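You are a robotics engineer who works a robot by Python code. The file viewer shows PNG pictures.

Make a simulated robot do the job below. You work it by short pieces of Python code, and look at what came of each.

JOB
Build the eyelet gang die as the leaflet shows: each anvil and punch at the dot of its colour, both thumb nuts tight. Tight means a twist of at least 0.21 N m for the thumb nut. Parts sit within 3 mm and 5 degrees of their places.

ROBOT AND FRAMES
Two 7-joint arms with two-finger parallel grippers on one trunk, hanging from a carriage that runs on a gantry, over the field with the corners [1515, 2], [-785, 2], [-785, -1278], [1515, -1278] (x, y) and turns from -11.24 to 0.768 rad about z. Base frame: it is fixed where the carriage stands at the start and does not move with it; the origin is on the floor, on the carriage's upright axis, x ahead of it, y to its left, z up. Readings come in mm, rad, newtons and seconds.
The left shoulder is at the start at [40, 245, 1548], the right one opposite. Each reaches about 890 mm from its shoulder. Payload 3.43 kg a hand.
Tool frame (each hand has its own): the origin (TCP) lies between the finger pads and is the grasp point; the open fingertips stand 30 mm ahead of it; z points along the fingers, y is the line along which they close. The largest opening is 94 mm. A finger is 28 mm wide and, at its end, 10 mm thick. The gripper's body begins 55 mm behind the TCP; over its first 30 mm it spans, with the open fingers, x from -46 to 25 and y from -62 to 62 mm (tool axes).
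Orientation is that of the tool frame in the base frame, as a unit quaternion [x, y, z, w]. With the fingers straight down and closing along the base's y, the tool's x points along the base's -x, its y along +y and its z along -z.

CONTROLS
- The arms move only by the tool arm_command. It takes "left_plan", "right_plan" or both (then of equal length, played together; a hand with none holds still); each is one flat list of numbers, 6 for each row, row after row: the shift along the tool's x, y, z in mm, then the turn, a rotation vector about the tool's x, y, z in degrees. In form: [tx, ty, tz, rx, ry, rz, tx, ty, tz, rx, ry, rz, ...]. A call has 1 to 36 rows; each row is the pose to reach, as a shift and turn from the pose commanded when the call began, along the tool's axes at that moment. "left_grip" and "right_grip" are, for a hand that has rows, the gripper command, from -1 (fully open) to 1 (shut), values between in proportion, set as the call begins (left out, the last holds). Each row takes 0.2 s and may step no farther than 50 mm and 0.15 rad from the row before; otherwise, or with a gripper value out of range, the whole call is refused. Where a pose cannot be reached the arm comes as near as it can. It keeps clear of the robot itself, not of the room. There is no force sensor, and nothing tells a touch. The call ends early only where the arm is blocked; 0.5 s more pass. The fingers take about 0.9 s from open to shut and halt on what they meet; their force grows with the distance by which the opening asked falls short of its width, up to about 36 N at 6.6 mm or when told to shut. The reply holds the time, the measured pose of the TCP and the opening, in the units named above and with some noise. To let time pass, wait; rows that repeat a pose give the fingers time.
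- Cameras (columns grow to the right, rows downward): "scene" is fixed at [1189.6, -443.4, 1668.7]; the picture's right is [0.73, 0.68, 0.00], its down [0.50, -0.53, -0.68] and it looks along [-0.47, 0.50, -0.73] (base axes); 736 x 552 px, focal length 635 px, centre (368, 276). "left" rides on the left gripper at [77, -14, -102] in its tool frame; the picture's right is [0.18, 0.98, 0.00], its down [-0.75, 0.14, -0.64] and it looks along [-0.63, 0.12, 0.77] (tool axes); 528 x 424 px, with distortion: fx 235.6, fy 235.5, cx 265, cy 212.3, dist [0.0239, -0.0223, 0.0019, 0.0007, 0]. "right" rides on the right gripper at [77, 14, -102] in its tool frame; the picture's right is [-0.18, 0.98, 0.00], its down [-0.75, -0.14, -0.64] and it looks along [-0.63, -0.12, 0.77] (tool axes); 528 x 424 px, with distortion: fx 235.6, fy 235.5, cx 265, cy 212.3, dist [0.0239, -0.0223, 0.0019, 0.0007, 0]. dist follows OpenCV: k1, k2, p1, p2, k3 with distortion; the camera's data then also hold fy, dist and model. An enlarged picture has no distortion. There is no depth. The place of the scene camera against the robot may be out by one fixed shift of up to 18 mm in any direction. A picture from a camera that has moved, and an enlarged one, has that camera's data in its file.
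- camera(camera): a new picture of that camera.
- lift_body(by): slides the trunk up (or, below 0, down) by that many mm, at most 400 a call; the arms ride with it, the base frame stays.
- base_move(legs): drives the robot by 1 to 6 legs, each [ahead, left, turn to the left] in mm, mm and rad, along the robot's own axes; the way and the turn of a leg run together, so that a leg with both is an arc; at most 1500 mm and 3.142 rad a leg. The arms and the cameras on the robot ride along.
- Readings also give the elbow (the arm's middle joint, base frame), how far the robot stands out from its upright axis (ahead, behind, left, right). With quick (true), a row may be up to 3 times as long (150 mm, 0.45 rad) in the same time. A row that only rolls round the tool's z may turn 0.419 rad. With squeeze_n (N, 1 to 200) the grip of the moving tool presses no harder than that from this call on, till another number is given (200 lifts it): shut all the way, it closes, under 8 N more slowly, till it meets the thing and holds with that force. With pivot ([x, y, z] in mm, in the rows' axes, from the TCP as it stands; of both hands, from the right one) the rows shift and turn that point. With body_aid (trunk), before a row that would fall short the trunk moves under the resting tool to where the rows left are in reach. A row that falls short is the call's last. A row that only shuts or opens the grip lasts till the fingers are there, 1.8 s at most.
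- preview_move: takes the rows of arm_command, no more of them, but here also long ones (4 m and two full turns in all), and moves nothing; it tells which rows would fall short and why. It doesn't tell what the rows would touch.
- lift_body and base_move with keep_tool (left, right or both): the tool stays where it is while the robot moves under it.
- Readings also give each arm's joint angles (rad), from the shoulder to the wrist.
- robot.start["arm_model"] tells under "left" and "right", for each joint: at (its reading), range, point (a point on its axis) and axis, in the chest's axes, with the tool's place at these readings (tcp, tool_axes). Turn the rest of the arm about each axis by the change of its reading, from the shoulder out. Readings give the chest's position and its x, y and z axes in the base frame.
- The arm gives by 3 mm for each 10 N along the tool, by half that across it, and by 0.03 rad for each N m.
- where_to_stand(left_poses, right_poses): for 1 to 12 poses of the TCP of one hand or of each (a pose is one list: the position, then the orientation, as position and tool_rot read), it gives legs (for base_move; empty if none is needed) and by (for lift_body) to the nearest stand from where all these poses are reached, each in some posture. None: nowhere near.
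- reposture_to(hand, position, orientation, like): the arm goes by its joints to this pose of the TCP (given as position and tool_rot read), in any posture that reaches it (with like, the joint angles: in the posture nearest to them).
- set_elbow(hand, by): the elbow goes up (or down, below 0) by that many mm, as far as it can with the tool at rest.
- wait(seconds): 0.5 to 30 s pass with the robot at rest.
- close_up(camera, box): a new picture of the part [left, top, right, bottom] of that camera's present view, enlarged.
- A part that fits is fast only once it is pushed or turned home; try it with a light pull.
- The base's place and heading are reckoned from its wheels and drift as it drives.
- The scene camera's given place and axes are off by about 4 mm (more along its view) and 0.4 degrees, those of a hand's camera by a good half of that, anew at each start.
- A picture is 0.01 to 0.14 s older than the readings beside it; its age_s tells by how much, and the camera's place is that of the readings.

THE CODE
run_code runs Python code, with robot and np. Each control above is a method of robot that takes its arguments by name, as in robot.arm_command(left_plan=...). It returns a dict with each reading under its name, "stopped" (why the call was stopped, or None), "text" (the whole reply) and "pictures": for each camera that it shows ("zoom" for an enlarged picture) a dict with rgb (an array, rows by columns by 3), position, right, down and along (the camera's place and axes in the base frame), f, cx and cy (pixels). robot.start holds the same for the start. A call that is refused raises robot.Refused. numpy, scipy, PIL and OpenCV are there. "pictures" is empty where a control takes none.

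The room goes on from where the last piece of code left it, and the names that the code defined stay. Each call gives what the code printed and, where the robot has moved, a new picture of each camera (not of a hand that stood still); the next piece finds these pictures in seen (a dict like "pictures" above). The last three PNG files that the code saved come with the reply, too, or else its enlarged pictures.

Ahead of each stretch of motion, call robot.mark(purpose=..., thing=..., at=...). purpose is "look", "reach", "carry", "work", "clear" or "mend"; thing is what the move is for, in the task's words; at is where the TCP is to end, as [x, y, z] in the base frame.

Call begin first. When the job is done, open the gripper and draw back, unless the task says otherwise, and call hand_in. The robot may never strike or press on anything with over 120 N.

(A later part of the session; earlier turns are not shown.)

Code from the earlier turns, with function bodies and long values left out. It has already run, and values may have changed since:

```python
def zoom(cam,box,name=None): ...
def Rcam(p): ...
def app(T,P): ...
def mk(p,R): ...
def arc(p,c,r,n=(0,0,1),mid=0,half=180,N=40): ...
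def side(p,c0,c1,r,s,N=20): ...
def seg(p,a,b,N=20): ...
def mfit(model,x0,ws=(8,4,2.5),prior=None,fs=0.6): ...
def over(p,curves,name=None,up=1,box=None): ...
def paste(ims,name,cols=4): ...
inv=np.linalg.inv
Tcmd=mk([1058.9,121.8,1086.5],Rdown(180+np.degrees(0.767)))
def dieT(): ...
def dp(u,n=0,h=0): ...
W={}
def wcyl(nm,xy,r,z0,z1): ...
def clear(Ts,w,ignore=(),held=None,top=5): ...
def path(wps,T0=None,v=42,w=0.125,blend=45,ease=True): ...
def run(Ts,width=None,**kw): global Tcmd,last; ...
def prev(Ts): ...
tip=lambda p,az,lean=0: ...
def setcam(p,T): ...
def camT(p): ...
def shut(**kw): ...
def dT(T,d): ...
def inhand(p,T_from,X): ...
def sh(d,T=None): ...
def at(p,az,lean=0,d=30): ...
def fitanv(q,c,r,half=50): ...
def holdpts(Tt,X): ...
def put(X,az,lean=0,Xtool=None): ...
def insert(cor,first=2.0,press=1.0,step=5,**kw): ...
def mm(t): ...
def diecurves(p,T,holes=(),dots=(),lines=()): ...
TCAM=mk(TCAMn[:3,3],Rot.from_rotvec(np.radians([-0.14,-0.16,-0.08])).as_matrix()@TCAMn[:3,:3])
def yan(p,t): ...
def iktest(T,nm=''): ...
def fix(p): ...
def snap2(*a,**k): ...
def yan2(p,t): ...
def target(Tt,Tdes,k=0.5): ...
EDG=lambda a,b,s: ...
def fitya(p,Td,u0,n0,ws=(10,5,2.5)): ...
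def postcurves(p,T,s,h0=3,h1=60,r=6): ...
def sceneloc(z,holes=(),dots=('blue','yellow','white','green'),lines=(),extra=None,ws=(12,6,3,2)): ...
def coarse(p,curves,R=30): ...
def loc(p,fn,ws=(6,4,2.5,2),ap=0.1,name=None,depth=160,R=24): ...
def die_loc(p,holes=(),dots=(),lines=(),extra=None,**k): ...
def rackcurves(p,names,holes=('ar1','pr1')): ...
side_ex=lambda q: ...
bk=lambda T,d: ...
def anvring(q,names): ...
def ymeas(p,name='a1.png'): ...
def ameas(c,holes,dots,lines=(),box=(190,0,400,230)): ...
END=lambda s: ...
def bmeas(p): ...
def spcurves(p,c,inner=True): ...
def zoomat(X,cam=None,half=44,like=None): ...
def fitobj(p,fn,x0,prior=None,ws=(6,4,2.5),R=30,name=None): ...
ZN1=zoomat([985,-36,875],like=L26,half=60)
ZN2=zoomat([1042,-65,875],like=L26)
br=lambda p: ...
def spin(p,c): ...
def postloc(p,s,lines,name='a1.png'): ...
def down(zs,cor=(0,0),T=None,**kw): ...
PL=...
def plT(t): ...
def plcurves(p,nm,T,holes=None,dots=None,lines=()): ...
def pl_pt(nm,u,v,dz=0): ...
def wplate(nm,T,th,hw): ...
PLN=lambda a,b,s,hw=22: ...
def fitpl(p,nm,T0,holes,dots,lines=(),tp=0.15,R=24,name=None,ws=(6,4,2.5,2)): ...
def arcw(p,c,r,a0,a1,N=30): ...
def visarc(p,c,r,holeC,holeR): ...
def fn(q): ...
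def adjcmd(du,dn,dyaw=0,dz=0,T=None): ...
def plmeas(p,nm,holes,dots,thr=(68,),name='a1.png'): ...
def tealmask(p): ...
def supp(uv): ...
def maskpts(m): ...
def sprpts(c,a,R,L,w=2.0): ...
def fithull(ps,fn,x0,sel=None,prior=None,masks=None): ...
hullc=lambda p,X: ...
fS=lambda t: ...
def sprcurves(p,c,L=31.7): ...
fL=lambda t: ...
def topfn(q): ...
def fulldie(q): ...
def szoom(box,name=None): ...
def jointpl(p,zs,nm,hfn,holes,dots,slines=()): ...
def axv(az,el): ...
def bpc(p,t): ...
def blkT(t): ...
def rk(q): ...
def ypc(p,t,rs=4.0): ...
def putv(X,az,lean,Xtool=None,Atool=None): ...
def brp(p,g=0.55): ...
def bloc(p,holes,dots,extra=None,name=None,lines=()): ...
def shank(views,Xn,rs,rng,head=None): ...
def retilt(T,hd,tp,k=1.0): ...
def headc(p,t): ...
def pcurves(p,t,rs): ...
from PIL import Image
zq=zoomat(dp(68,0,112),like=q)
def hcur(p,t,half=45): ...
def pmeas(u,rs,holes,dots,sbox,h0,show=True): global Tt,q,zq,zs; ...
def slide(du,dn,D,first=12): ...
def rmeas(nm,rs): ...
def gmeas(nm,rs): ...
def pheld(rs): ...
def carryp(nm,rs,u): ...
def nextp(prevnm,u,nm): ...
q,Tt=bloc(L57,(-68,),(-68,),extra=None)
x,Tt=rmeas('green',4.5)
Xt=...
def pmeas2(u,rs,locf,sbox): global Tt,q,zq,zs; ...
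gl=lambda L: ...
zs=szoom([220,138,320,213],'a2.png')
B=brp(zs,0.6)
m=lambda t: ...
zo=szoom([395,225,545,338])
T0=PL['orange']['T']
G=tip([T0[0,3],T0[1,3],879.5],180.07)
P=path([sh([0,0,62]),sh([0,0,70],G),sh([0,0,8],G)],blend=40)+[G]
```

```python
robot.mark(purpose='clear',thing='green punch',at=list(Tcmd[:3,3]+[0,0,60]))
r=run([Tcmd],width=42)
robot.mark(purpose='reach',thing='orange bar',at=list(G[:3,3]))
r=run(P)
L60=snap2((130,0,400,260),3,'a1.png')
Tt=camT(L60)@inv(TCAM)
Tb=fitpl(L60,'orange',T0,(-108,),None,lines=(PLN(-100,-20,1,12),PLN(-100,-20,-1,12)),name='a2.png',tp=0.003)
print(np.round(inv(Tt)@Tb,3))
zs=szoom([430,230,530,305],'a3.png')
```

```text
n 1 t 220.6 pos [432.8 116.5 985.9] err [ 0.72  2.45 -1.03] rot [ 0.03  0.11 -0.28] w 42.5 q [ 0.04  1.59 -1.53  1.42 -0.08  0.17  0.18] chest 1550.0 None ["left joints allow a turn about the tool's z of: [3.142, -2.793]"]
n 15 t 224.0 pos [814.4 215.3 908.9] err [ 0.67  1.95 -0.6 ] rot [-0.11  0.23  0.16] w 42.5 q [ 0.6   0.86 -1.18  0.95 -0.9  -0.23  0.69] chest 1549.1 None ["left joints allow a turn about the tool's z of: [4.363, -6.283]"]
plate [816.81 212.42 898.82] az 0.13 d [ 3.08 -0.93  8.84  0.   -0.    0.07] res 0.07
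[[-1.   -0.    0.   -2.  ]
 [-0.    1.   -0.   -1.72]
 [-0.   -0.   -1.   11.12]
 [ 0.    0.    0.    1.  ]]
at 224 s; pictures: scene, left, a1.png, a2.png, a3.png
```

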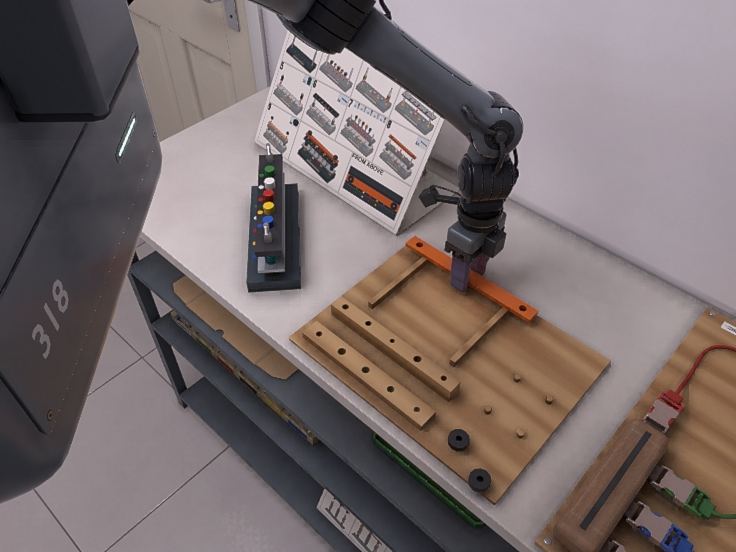

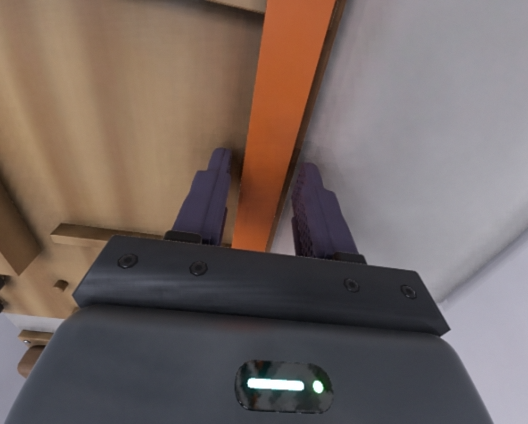

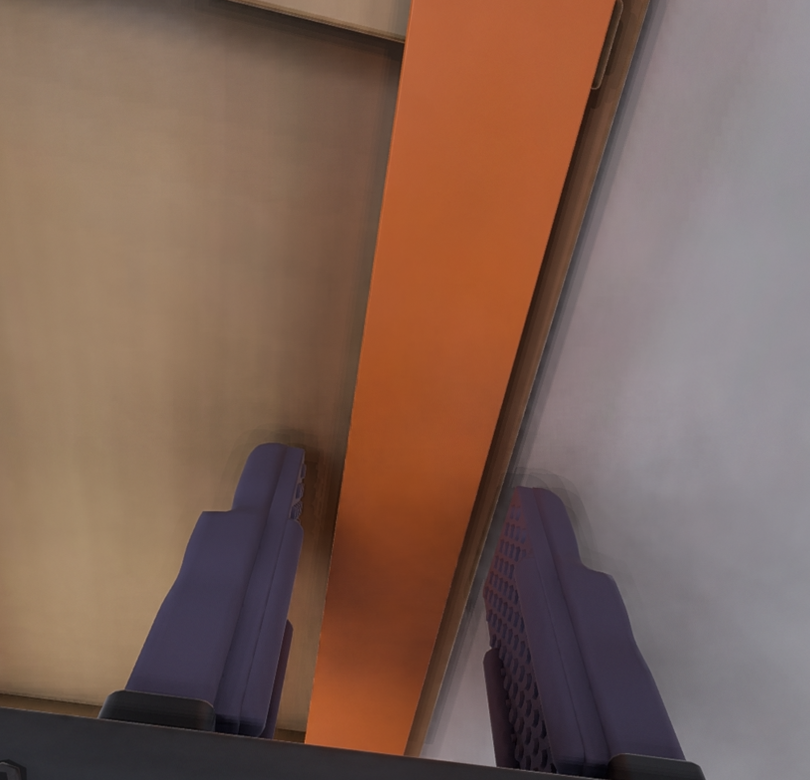

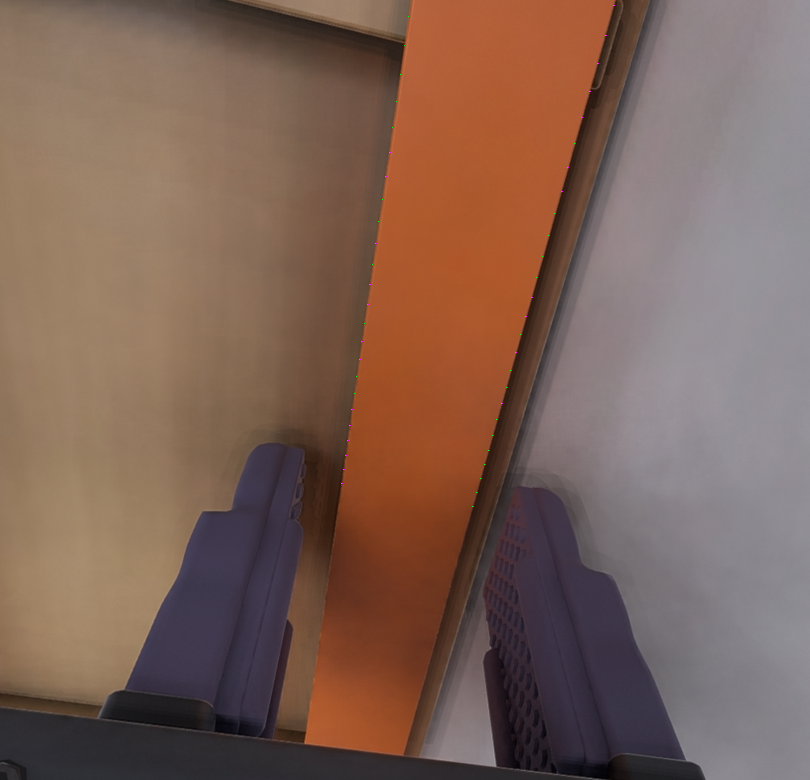

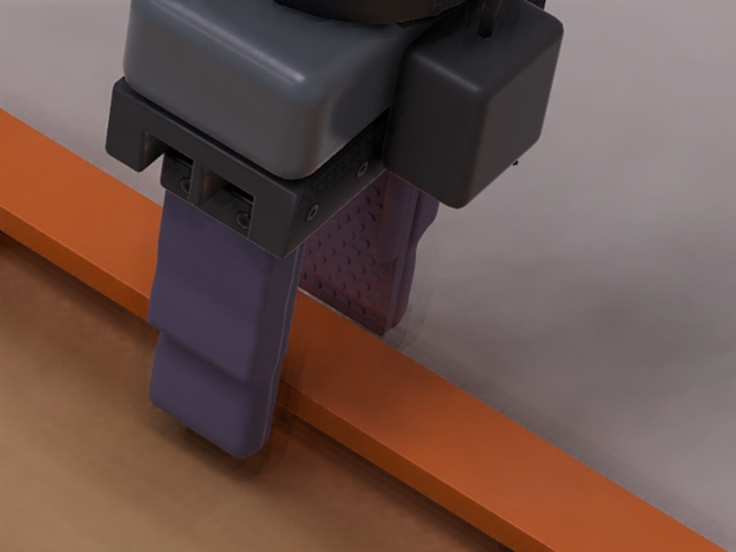

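```python
def m(t):
    T=dT(T0,[0,t[0],0,0,0,t[1]]);return plcurves(L60,'orange',T,(),None,(PLN(-80,50,1,t[2]),PLN(-80,50,-1,t[2])))
x,e=mfit(m,[0,0,13.],ws=(8,5,3,2));print(x,e, app(inv(Tt),T0[:3,3]+[0,x[0],0]))
def m(t):
    T=dT(T0,[t[3],t[0],0,0,0,t[1]]);return plcurves(zo,'orange',T,None,None,(PLN(-120,120,1,t[2]),PLN(-120,120,-1,t[2]),((t[4],-10,0),(t[4],10,0)),((-t[4],-10,0),(-t[4],10,0)),((-120,-t[2],-t[5]),(120,-t[2],-t[5]))))
x,e=mfit(m,[0,0,13.,0,130,8],ws=(5,3,2));print(x,e);over(zo,m(x),'a1.png',up=1.5)
```

```text
[ 0.02  0.09 12.95] 0.13311432793199746 [[ 1.06 -0.74 19.97]]
[ -0.98   0.06  12.92   1.4  129.64   7.44] 0.12102705842643188
at 224 s; pictures: a1.png
```

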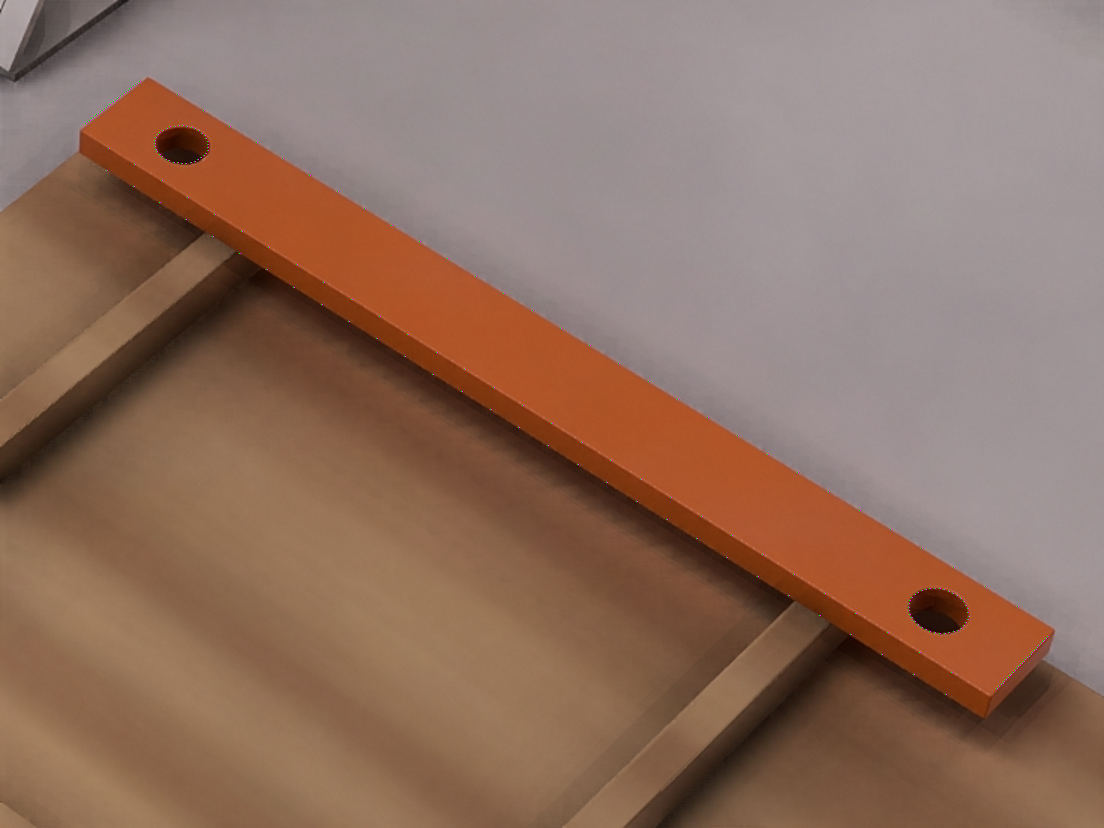

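```python
PL['orange']['hw']=13
r=shut()
L61=snap2((130,0,400,260),3,None); Tt=camT(L61)@inv(TCAM)
def m(t):
    T=dT(T0,[0,t[0],t[2],0,0,t[1]]);return plcurves(L61,'orange',T,(),None,(PLN(-80,-25,1,12.95),PLN(-80,-25,-1,12.95)))
x,e=mfit(m,[0,0,0.],ws=(8,5,3,2),prior=[3,1,3]);print(x,e)
Tb=dT(T0,[0.3,x[0],x[2],0,0,x[1]]); Dp=inv(Tt)@Tb; print(np.round(Dp,4),Tt[:3,3]-Tcmd[:3,3]); over(L61,m(x),'a1.png')
```

```text
n 1 t 225.0 pos [813.3 215.2 910.2] err [-0.43  1.85  0.7 ] rot [-0.11  0.23  0.16] w 25.8 q [ 0.6   0.86 -1.18  0.95 -0.9  -0.23  0.69] chest 1549.1 None ["left joints allow a turn about the tool's z of: [4.363, -6.283]"]
[ 0.65  0.11 -0.5 ] 0.08540944842407622
[[-1.   -0.    0.   -1.15]
 [-0.    1.   -0.   -0.08]
 [-0.   -0.   -1.   19.7 ]
 [ 0.    0.    0.    1.  ]] [-0.81  0.8  -0.32]
at 225 s; pictures: scene, left, a1.png
```

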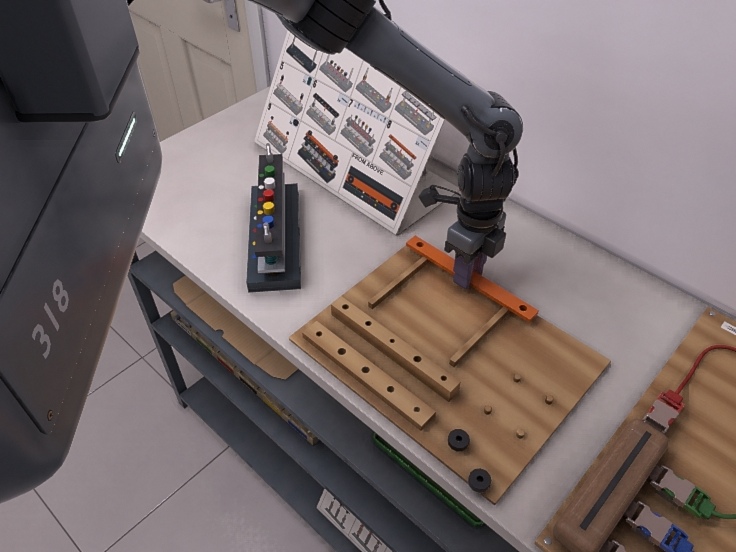

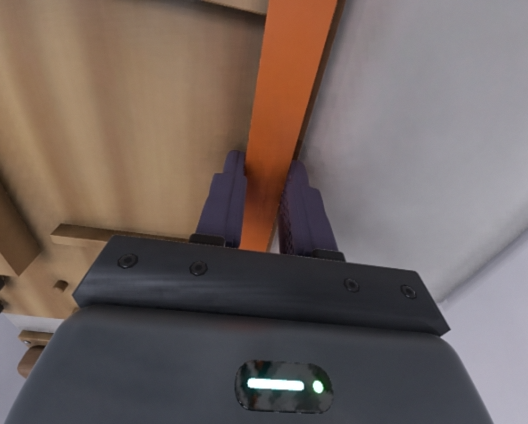

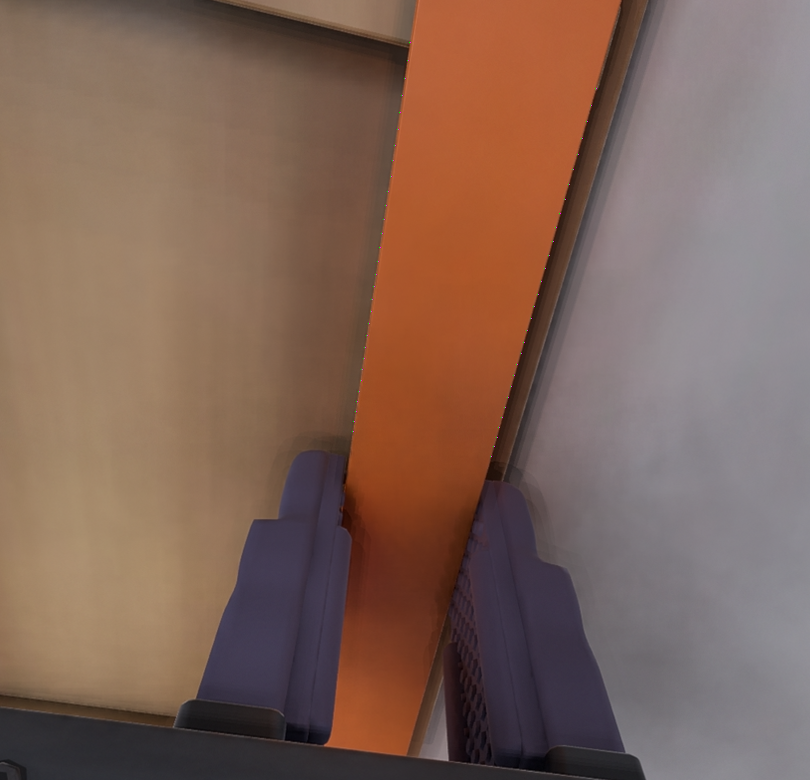

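```python
Dp[0,3]=-0.2; W.pop('orange',None)
barpts=np.array([[u,n,z] for u in np.linspace(-130,130,27) for n in (-13,0,13) for z in (-8,0)])
hb=app(Dp,barpts)
def barT(u,n,h): return dieT()@mk([u,n,h],np.eye(3))@inv(Dp)
H=barT(0,0.8,124.5)
P=[sh([0,0,5])]+path([sh([-10,-12,95]),sh([0,0,22],mk(H[:3,3]+[70,25,0],H[:3,:3])),sh([0,0,14],H),H],T0=sh([0,0,5]),blend=45,v=38)
print(len(P),clear(P[1:],26,held=hb,top=7));prev(P+[barT(0,0,94)])
print(np.round([T[:3,3] for T in P],1))
```

```text
15 [(5.5, 'held', 'fartip', 13), (5.5, 'held', 'neartip', 13), (22.1, 'held', 'rail1', 0), (22.5, 'held', 'rail2', 0), (24.5, 'held', 'farpost', 13), (24.5, 'held', 'nearpost', 13), (28.5, 'fing', 'P_red', 13)]
preview: every row is in reach
[[ 813.7  213.4  914.5]
 [ 811.8  211.   932.1]
 [ 807.8  206.3  967.2]
 [ 793.6  197.7  998. ]
 [ 764.   184.3 1011.5]
 [ 731.7  170.4 1017.2]
 [ 699.3  156.5 1022.9]
 [ 666.9  142.7 1028.6]
 [ 634.6  128.8 1034.3]
 [ 602.2  114.9 1040.1]
 [ 569.8  101.1 1045.3]
 [ 536.6   88.  1046.4]
 [ 503.2   76.  1043.2]
 [ 483.1   68.8 1037.4]
 [ 482.6   68.6 1026.8]]
at 225 s; pictures: scene
```

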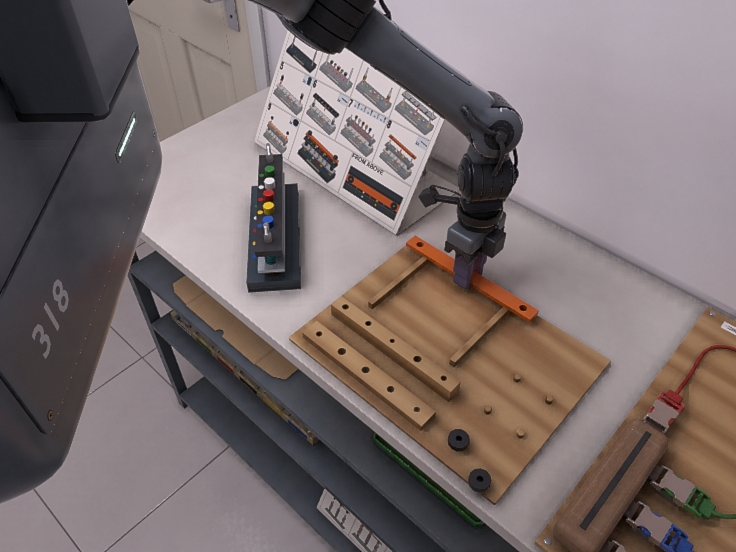

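```python
robot.mark(purpose='carry',thing='orange bar',at=list(barT(0,0,94)[:3,3]))
r=run(P)
L62=snap2((100,0,420,260),3,None);Image.fromarray(brp(L62,0.7)['rgb']).save('a1.png')
zs=szoom([200,130,370,258],'a2.png')
```

```text
n 15 t 228.5 pos [ 482.1   68.  1026.2] err [-0.52 -0.61 -0.6 ] rot [ 0.09 -0.12  0.04] w 25.8 q [ 0.12  1.74 -1.58  1.77 -0.11 -0.02  0.08] chest 1549.1 None ["left joints allow a turn about the tool's z of: [3.142, -2.967]"]
at 228 s; pictures: scene, left, a1.png, a2.png
```

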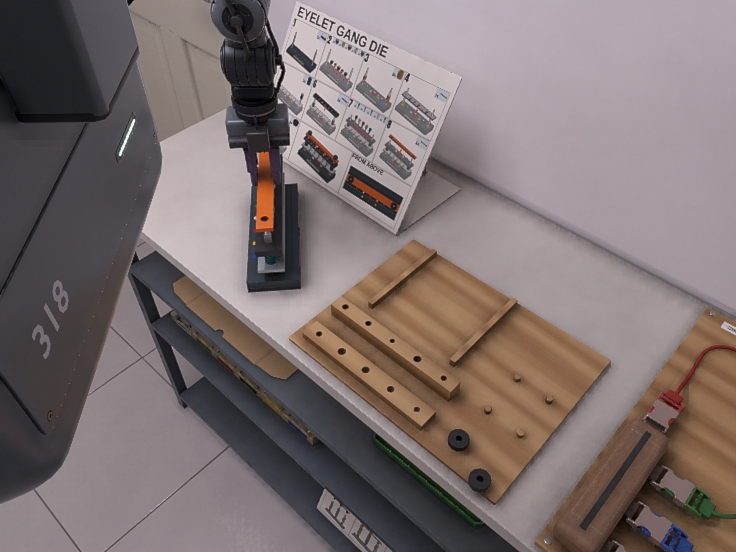

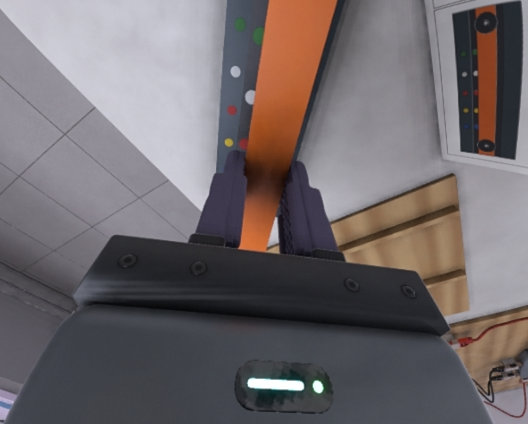

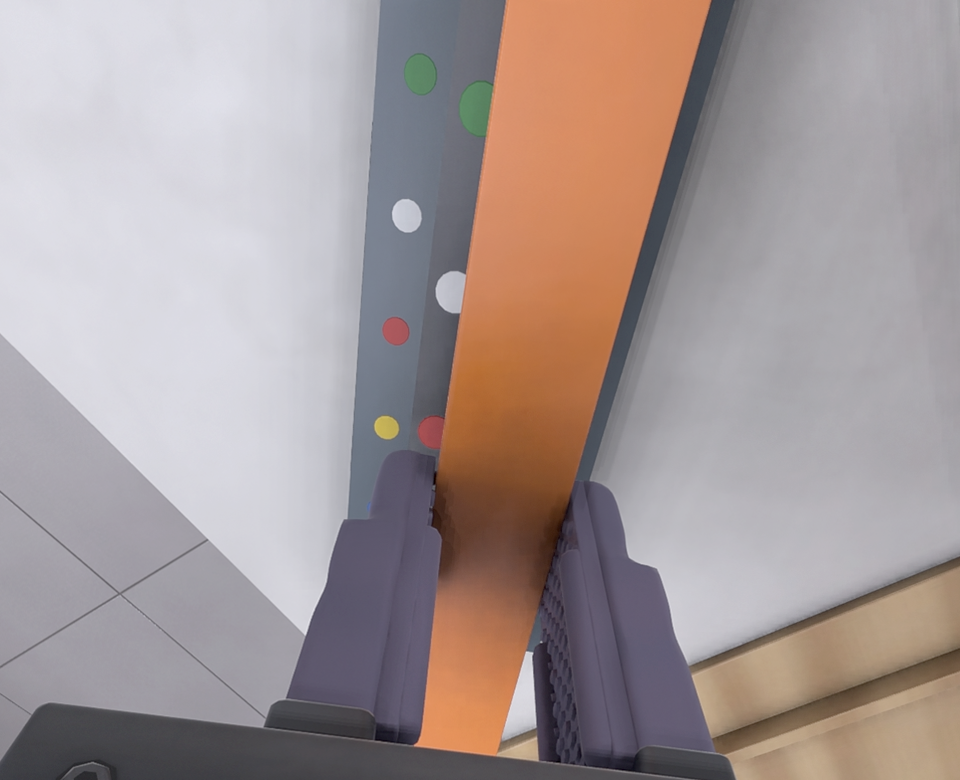

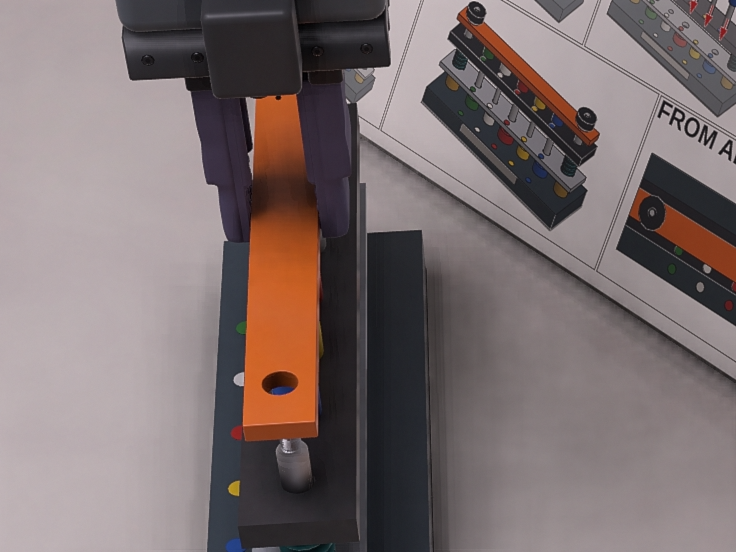

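```python
def barmeas():
    global L,zs
    L=brp(snap2((100,0,420,260),3,None),0.7); zs=szoom([212,150,332,240])
    q,Tt0=die_loc(L,(),('green','white','red','yellow'),(),depth=230)
    def m(t):
        T=dT(Tt0,t[:6]);qq=setcam(L,T@TCAM);Tb=T@Dp@dT(np.eye(4),[t[6],t[7],t[8],0,t[9],t[10]])
        return (diecurves(qq,dieT(),(),('green','white','red','yellow'),())
            +[(qq,arc(qq,app(PL['black']['T'],[u,-15.4,0.23])[0],4.45,(0,0,1),mid=MID,half=60)) for u,MID in ()]
            +plcurves(qq,'orange',Tb,(),None,(PLN(-80,-25,1,12.95),PLN(-80,-25,-1,12.95)))
            +plcurves(zs,'orange',Tb,(108,),None,(PLN(20,125,1,12.95),PLN(20,125,-1,12.95),PLN(-60,-15,-1,12.95),((129.7,-10,0),(129.7,10,0))))),Tb,T
    x,e=mfit(lambda t:m(t)[0],np.zeros(11),ws=(8,5,3,2),prior=[3,3,3,.15,.15,.3,1.5,.3,.7,.5,.3]);cv,Tb,T=m(x);Dd=inv(dieT())@Tb
    print(np.round(x,2),'res',round(e,2),'tool-cmd',T[:3,3]-Tcmd[:3,3],'\nholes',app(Dd,[[-108,0,0],[108,0,0]]))
    over(L,cv,'a1.png');over(zs,cv,'a2.png',up=1.3);return Dd
Dd=barmeas()
```

```text
loc shift [-1 -3] adj [ 0.85 -0.35 -0.51 -0.   -0.   -0.05] res 0.1 tool-cmd [-0.16 -1.56 -1.23] [-0.07 -0.13  0.17] tool-meas [ 0.36 -0.95 -0.62]
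[ 0.45 -0.3   0.16  0.12  0.18 -0.08  0.31 -0.06  0.05  0.24 -0.01] res 0.15 tool-cmd [ 0.29 -1.86 -1.07] 
holes [[-106.25   -0.6   124.05]
 [ 109.75   -0.3   122.91]]
at 228 s; pictures: a1.png, a2.png
```

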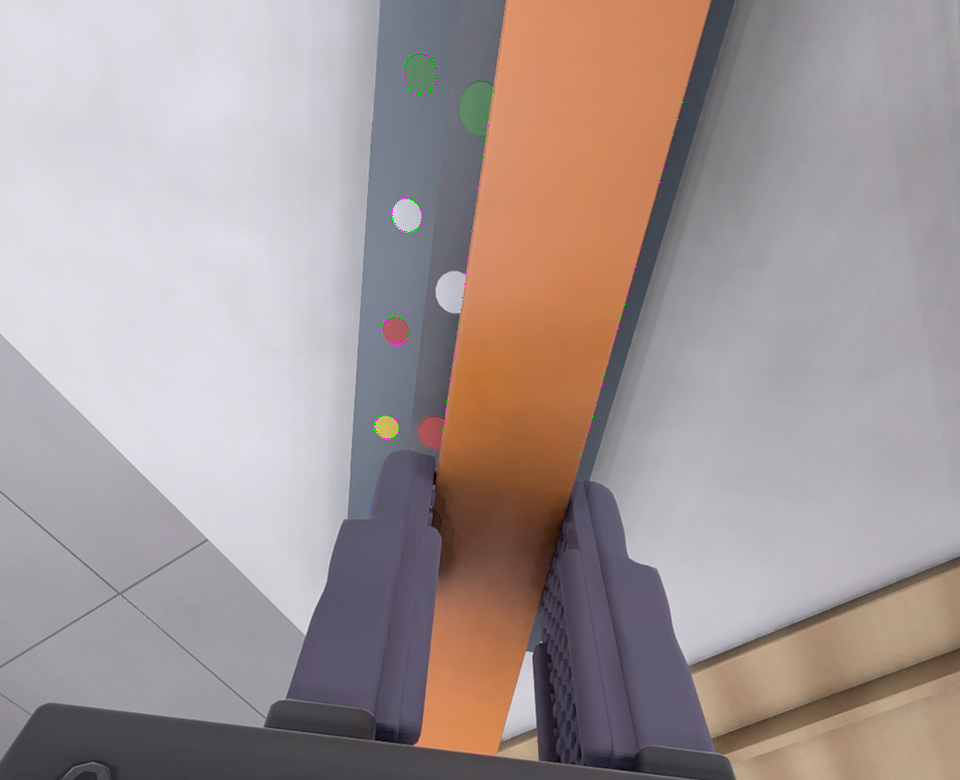

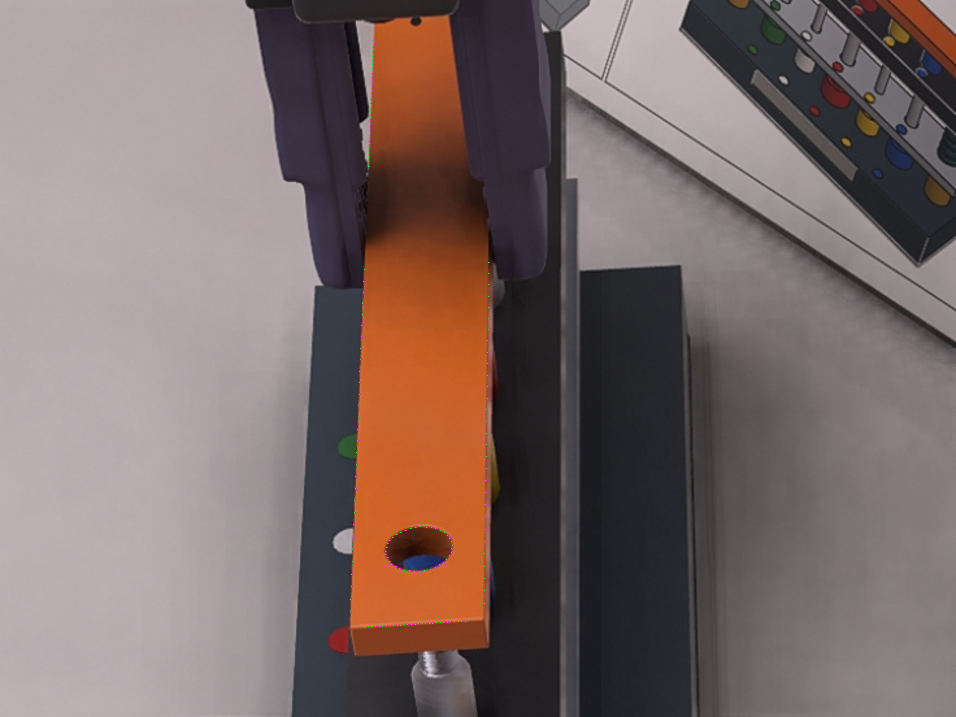

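```python
T1=adjcmd(-1.3,0.25,-0.05)
r=run([sh([0,0,-z],T1) for z in (2,7,14,20,23)])
Dd=barmeas()
```

```text
n 5 t 229.7 pos [ 481.7   69.2 1002.9] err [-0.11 -0.46 -0.9 ] rot [ 0.09 -0.12  0.09] w 25.8 q [ 0.11  1.68 -1.58  1.7  -0.11 -0.02  0.08] chest 1549.1 None ["left joints allow a turn about the tool's z of: [2.967, -2.967]"]
loc shift [1 0] adj [-0.2  -0.58 -1.18 -0.   -0.    0.01] res 0.15 tool-cmd [ 0.16 -0.92 -0.21] [-0.03 -0.15  0.26] tool-meas [ 0.28 -0.46  0.7 ]
[ 0.48  0.02  0.06  0.    0.23 -0.03  1.47 -0.03  0.36  0.04  0.02] res 0.14 tool-cmd [ 0.64 -0.9  -0.14] 
holes [[-106.76    0.37  101.86]
 [ 109.24    1.13  101.57]]
at 230 s; pictures: scene, left, a1.png, a2.png
```

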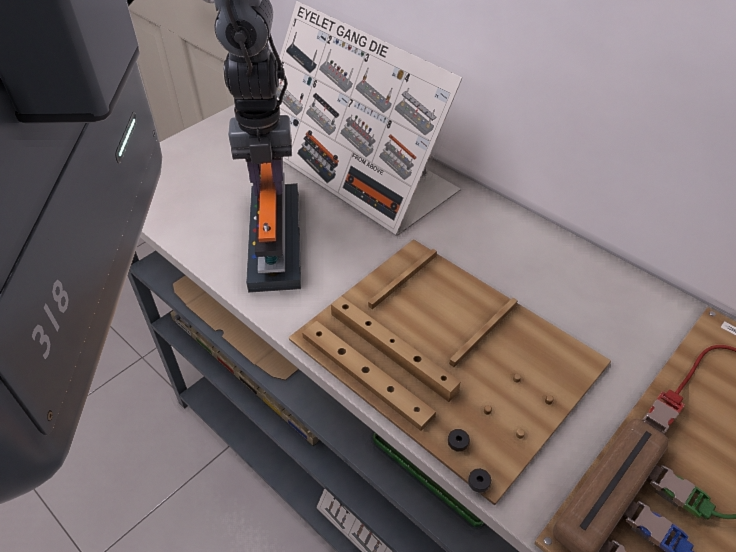

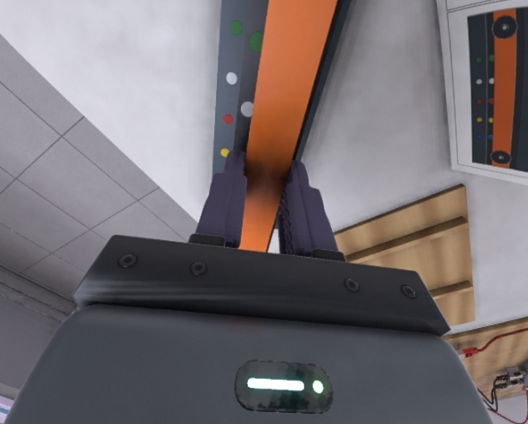

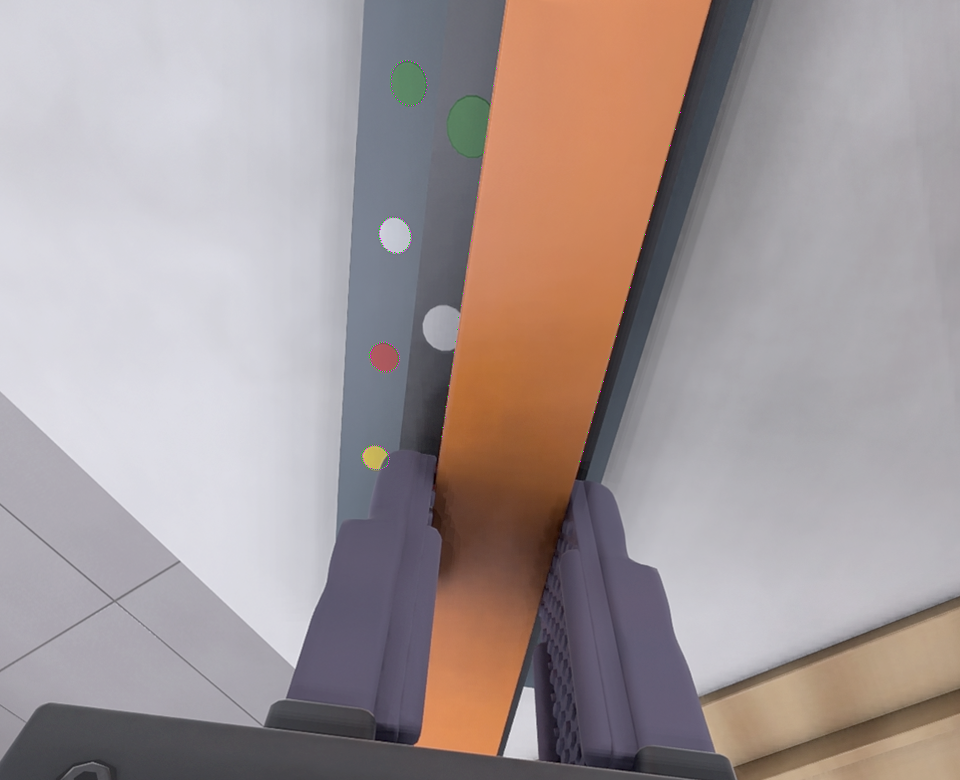

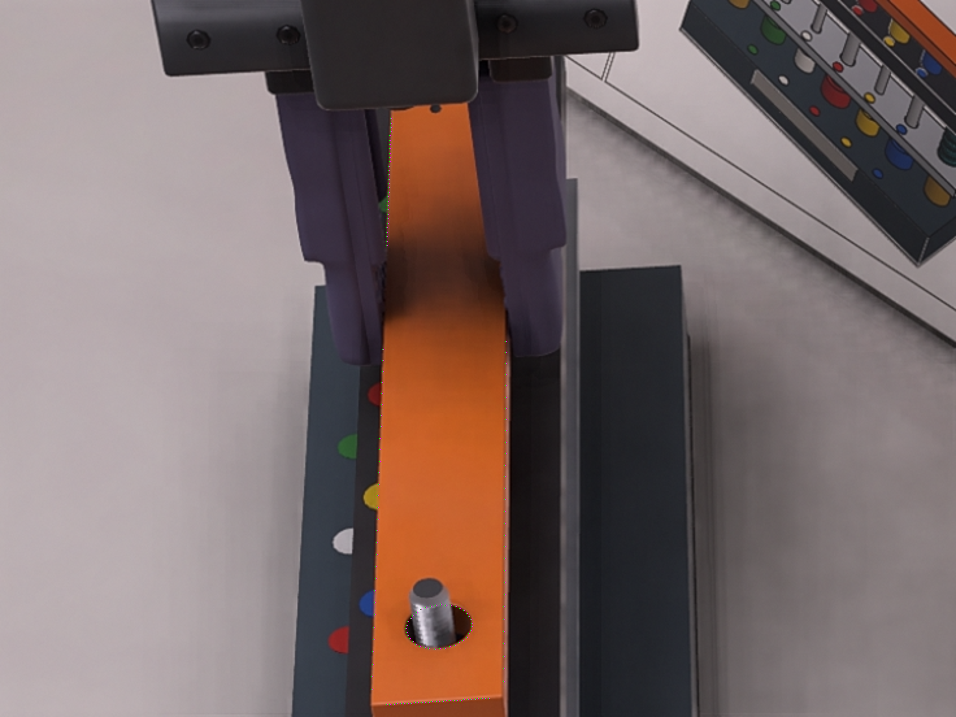

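```python
T1=adjcmd(-0.85,-0.55,-0.15)
r=run([sh([0,0,-z],T1) for z in (1.5,4,6.5,8.6)])
Dd=barmeas()
```

```text
n 4 t 230.9 pos [479.8  70.1 996.3] err [-1.01  0.28  1.1 ] rot [ 0.13 -0.01 -0.12] w 25.8 q [ 0.11  1.66 -1.58  1.68 -0.1  -0.02  0.07] chest 1549.2 None ["left joints allow a turn about the tool's z of: [2.967, -2.967]"]
loc shift [ 2 -3] adj [ 0.42 -1.08 -0.8  -0.01 -0.01  0.01] res 0.15 tool-cmd [-0.09 -0.71  1.  ] [ 0.03  0.04 -0.06] tool-meas [ 0.92 -0.99 -0.09]
[ 0.06  0.23 -0.09 -0.12  0.03  0.01  2.5  -0.01  0.59 -0.18  0.05] res 0.13 tool-cmd [-0.03 -0.48  0.91] 
holes [[-107.36    0.44   94.04]
 [ 108.64   -0.31   94.76]]
at 231 s; pictures: scene, left, a1.png, a2.png
```

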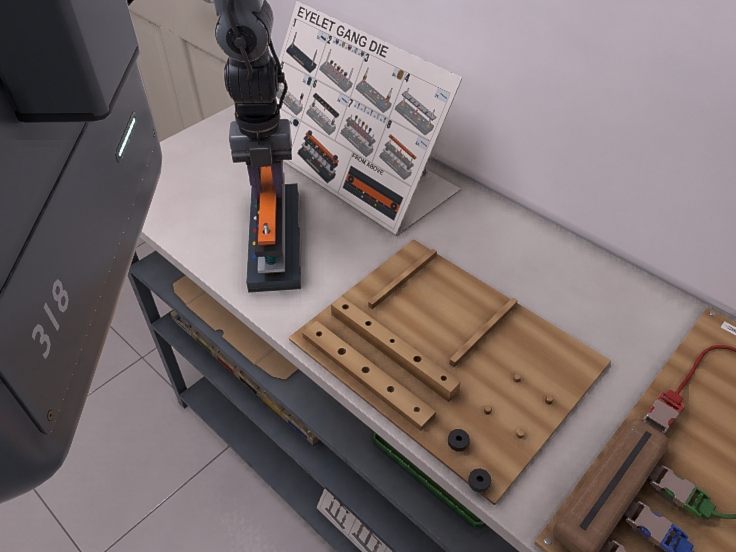

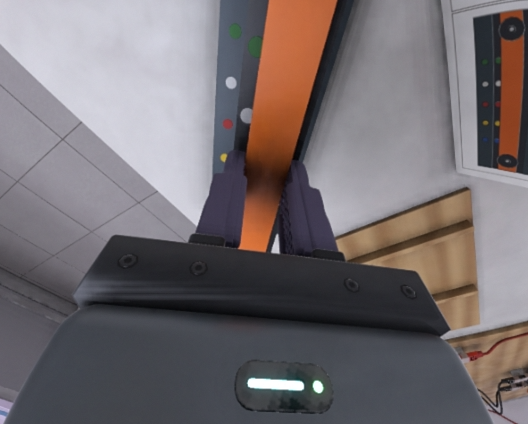

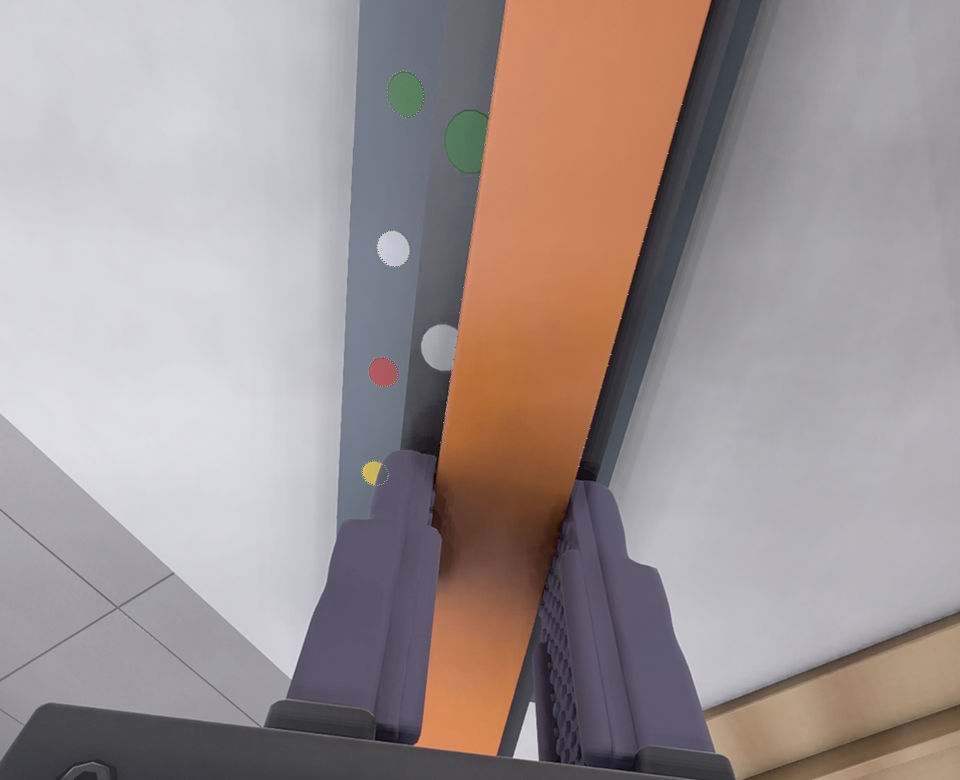

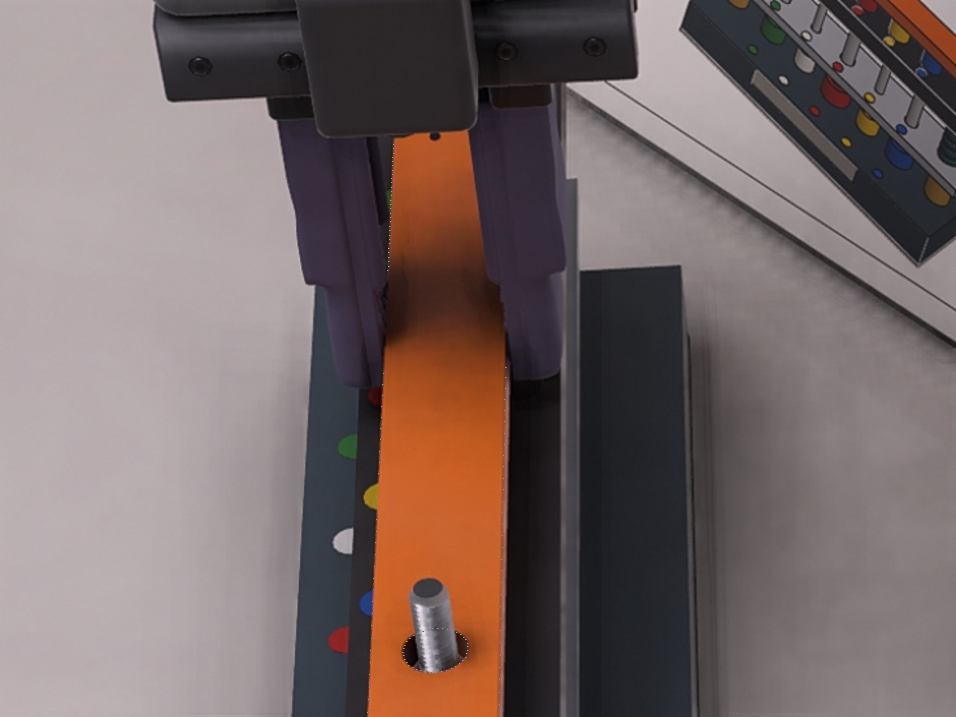

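```python
zn=szoom([435,420,505,495+0],None)
Image.fromarray(brp(zn,0.6)['rgb']).save('a1.png')
paste([Image.fromarray(brp(z,0.6)['rgb']) for z in (ZN1,ZN2)],'a2.png')
zl=zoom('scene',[290,120,410,210]);Image.fromarray(zl['rgb']).resize((1104,828),Image.BICUBIC).save('a3.png')
print(ZN1['position'],ZN2['position'],W['nut1'],W['nut2'],W['peg0'],W['peg1'],W['peg2'],W['peg3'])
print(last['text'])
```

```text
[910.87 -48.27 960.37] [910.87 -48.27 960.37] ('c', array([985.5, -36.3]), 15, np.float64(863.5), np.float64(879.5)) ('c', array([1042.5,  -64.3]), 15, np.float64(863.5), np.float64(879.5)) ('c', array([985.66, 106.55]), 5.5, 867, 876) ('c', array([1041.76,  106.07]), 5.5, 867, 876) ('c', array([986.13,  31.32]), 5.5, 867, 876) ('c', array([1042.1 ,   31.64]), 5.5, 867, 876)
time: 230.9
left_position: [479.8, 70.1, 996.3]
left_tool_rot: [0.359, 0.933, 0.0, -0.002]
left_width: 25.8
left_joint angles: [0.106, 1.656, -1.578, 1.677, -0.101, -0.024, 0.072]
left_elbow: [479.3, 37.4, 1546.3]
right_position: [1411.9, -142.8, 1136.1]
right_tool_rot: [-0.373, 0.928, 0.0, 0.0]
right_width: 93.9
right_joint angles: [0.515, -0.058, -0.07, 1.295, -0.068, -1.813, 0.155]
right_elbow: [1177.7, -415.4, 1270.7]
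left joints allow a turn about the tool's z of: [2.967, -2.967]
trunk travel left (down, up): [-784.0, -3.0]
robot x, y, heading: [857.4, -414.6, 0.768]
stands out: [636.0, 94.0, 714.0, 307.0]
chest position: [856.5, -416.7, 1549.2]
chest axes: [[0.7203, 0.6936, 0.0], [-0.6936, 0.7203, 0.0], [0.0, 0.0, 1.0]]
at 231 s; pictures: a1.png, a2.png, a3.png
```

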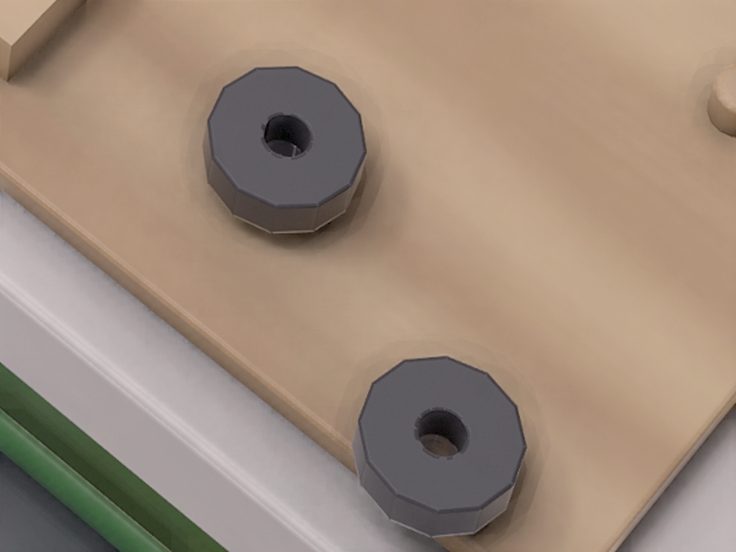

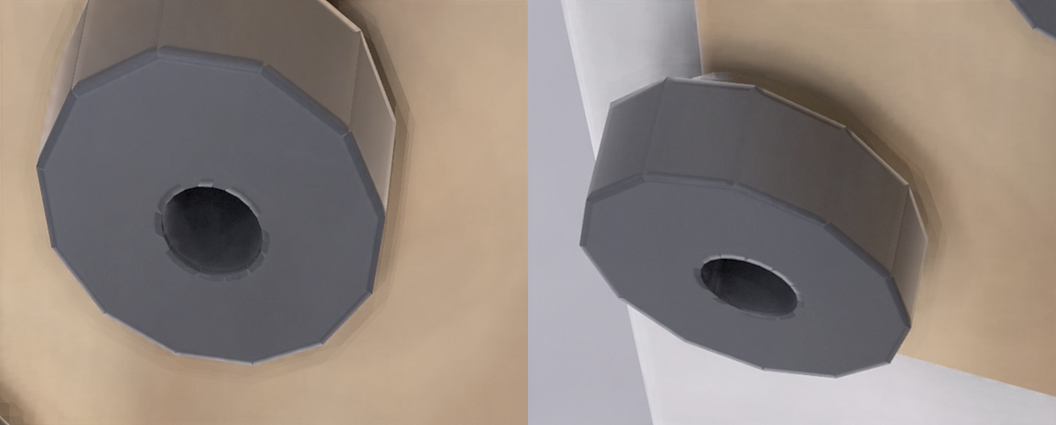

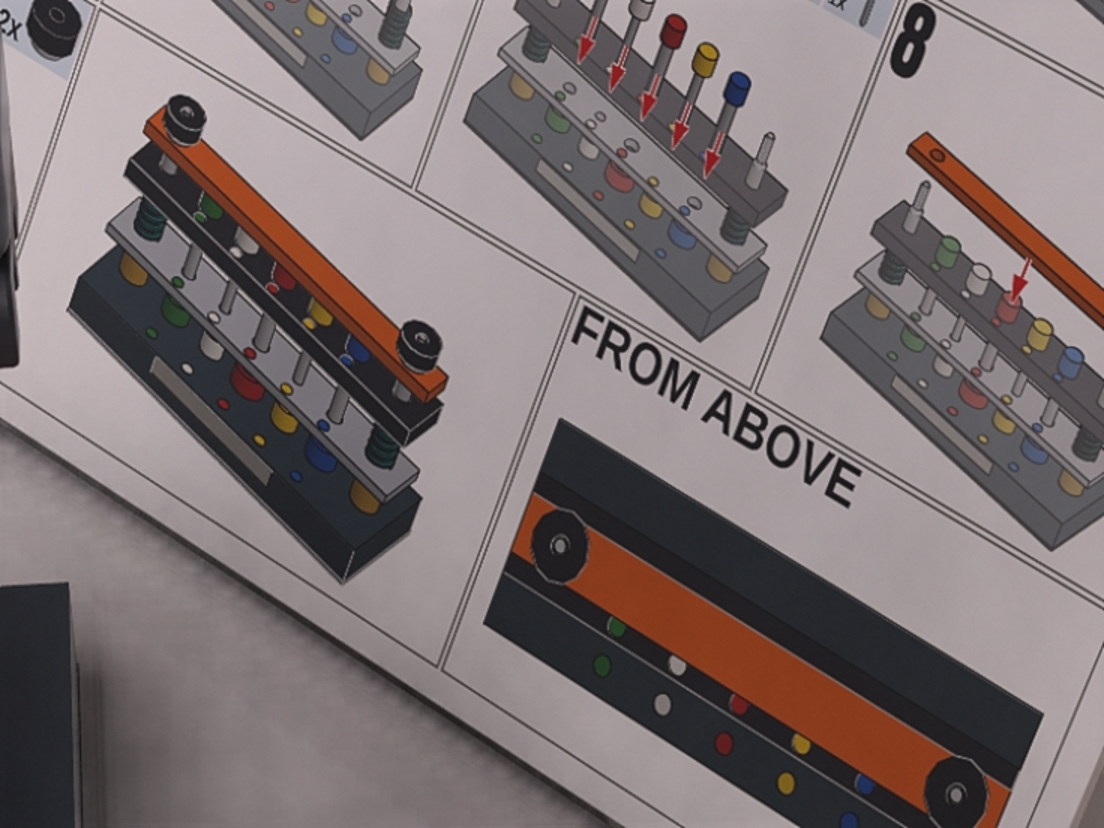

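```python
zn1=szoom([438,424,480,456]); zn2=szoom([459,464,501,496])
def gon(c,R,ph): return np.array([[c[0]+R*np.cos(np.radians(ph+30*i)),c[1]+R*np.sin(np.radians(ph+30*i)),c[2]] for i in range(13)])
def nutcurves(p,c,R,ph,hb,rb=4.3,bore=True,skip=None):
    """c: top centre; outline of the 12-gon"""
    c=np.array(c,float);V=gon(c,R,ph);o=p['position']-c;L=[]
    for i in range(12):
        a,b=V[i],V[i+1];mid=(a+b)/2-c;nrm=mid/np.linalg.norm(mid);f=nrm@(p['position']-(a+b)/2)
        if skip is not None and skip(nrm): continue
        A=a+(b-a)*0.15;B=a+(b-a)*0.85
        if f<0: L.append(seg(p,A,B,N=8))
        else: L.append(seg(p,A-[0,0,hb],B-[0,0,hb],N=8))
    if bore: L.append(arc(p,c,rb))
    return [(p,x) for x in L]
paste([Image.fromarray(brp(z,0.5)['rgb']) for z in (zn1,zn2)],'a1.png')
NUT={}
ims=[]
for nm,zsn,zh,c0 in (('nut1',zn1,ZN1,(985.5,-36.5)),('nut2',zn2,ZN2,(1042.5,-64.5))):
    best=None
    A=brp(zsn,0.6)
    for ph in (0,7.5,15,22.5):
        s=coarse(A,nutcurves(A,[*c0,882],15,ph,11),40)
        d=Rcam(A)@np.r_[s*900/A['f'],0];v=np.r_[c0,882]+d-A['position'];cc=A['position']+v*(882-A['position'][2])/v[2]
        x,e=mfit(lambda t:nutcurves(A,[t[0],t[1],882],t[2],t[3],t[4],t[5]),[cc[0],cc[1],15,ph,11,4.3],ws=(10,6,4,2))
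        if best is None or e<best[1]: best=(x,e)
    x=best[0];print(nm,best);NUT[nm]=x;ims.append(over(A,nutcurves(A,[x[0],x[1],882],*x[2:])))
paste(ims,'a2.png')
```

```text
nut1 (array([987.38, -38.22,  14.94,   0.13,  10.23,   4.33]), 0.19616449821920962)
nut2 (array([1043.4 ,  -66.14,   14.99,   33.09,   10.1 ,    4.35]), 0.16825432468510182)
at 231 s; pictures: a1.png, a2.png
```

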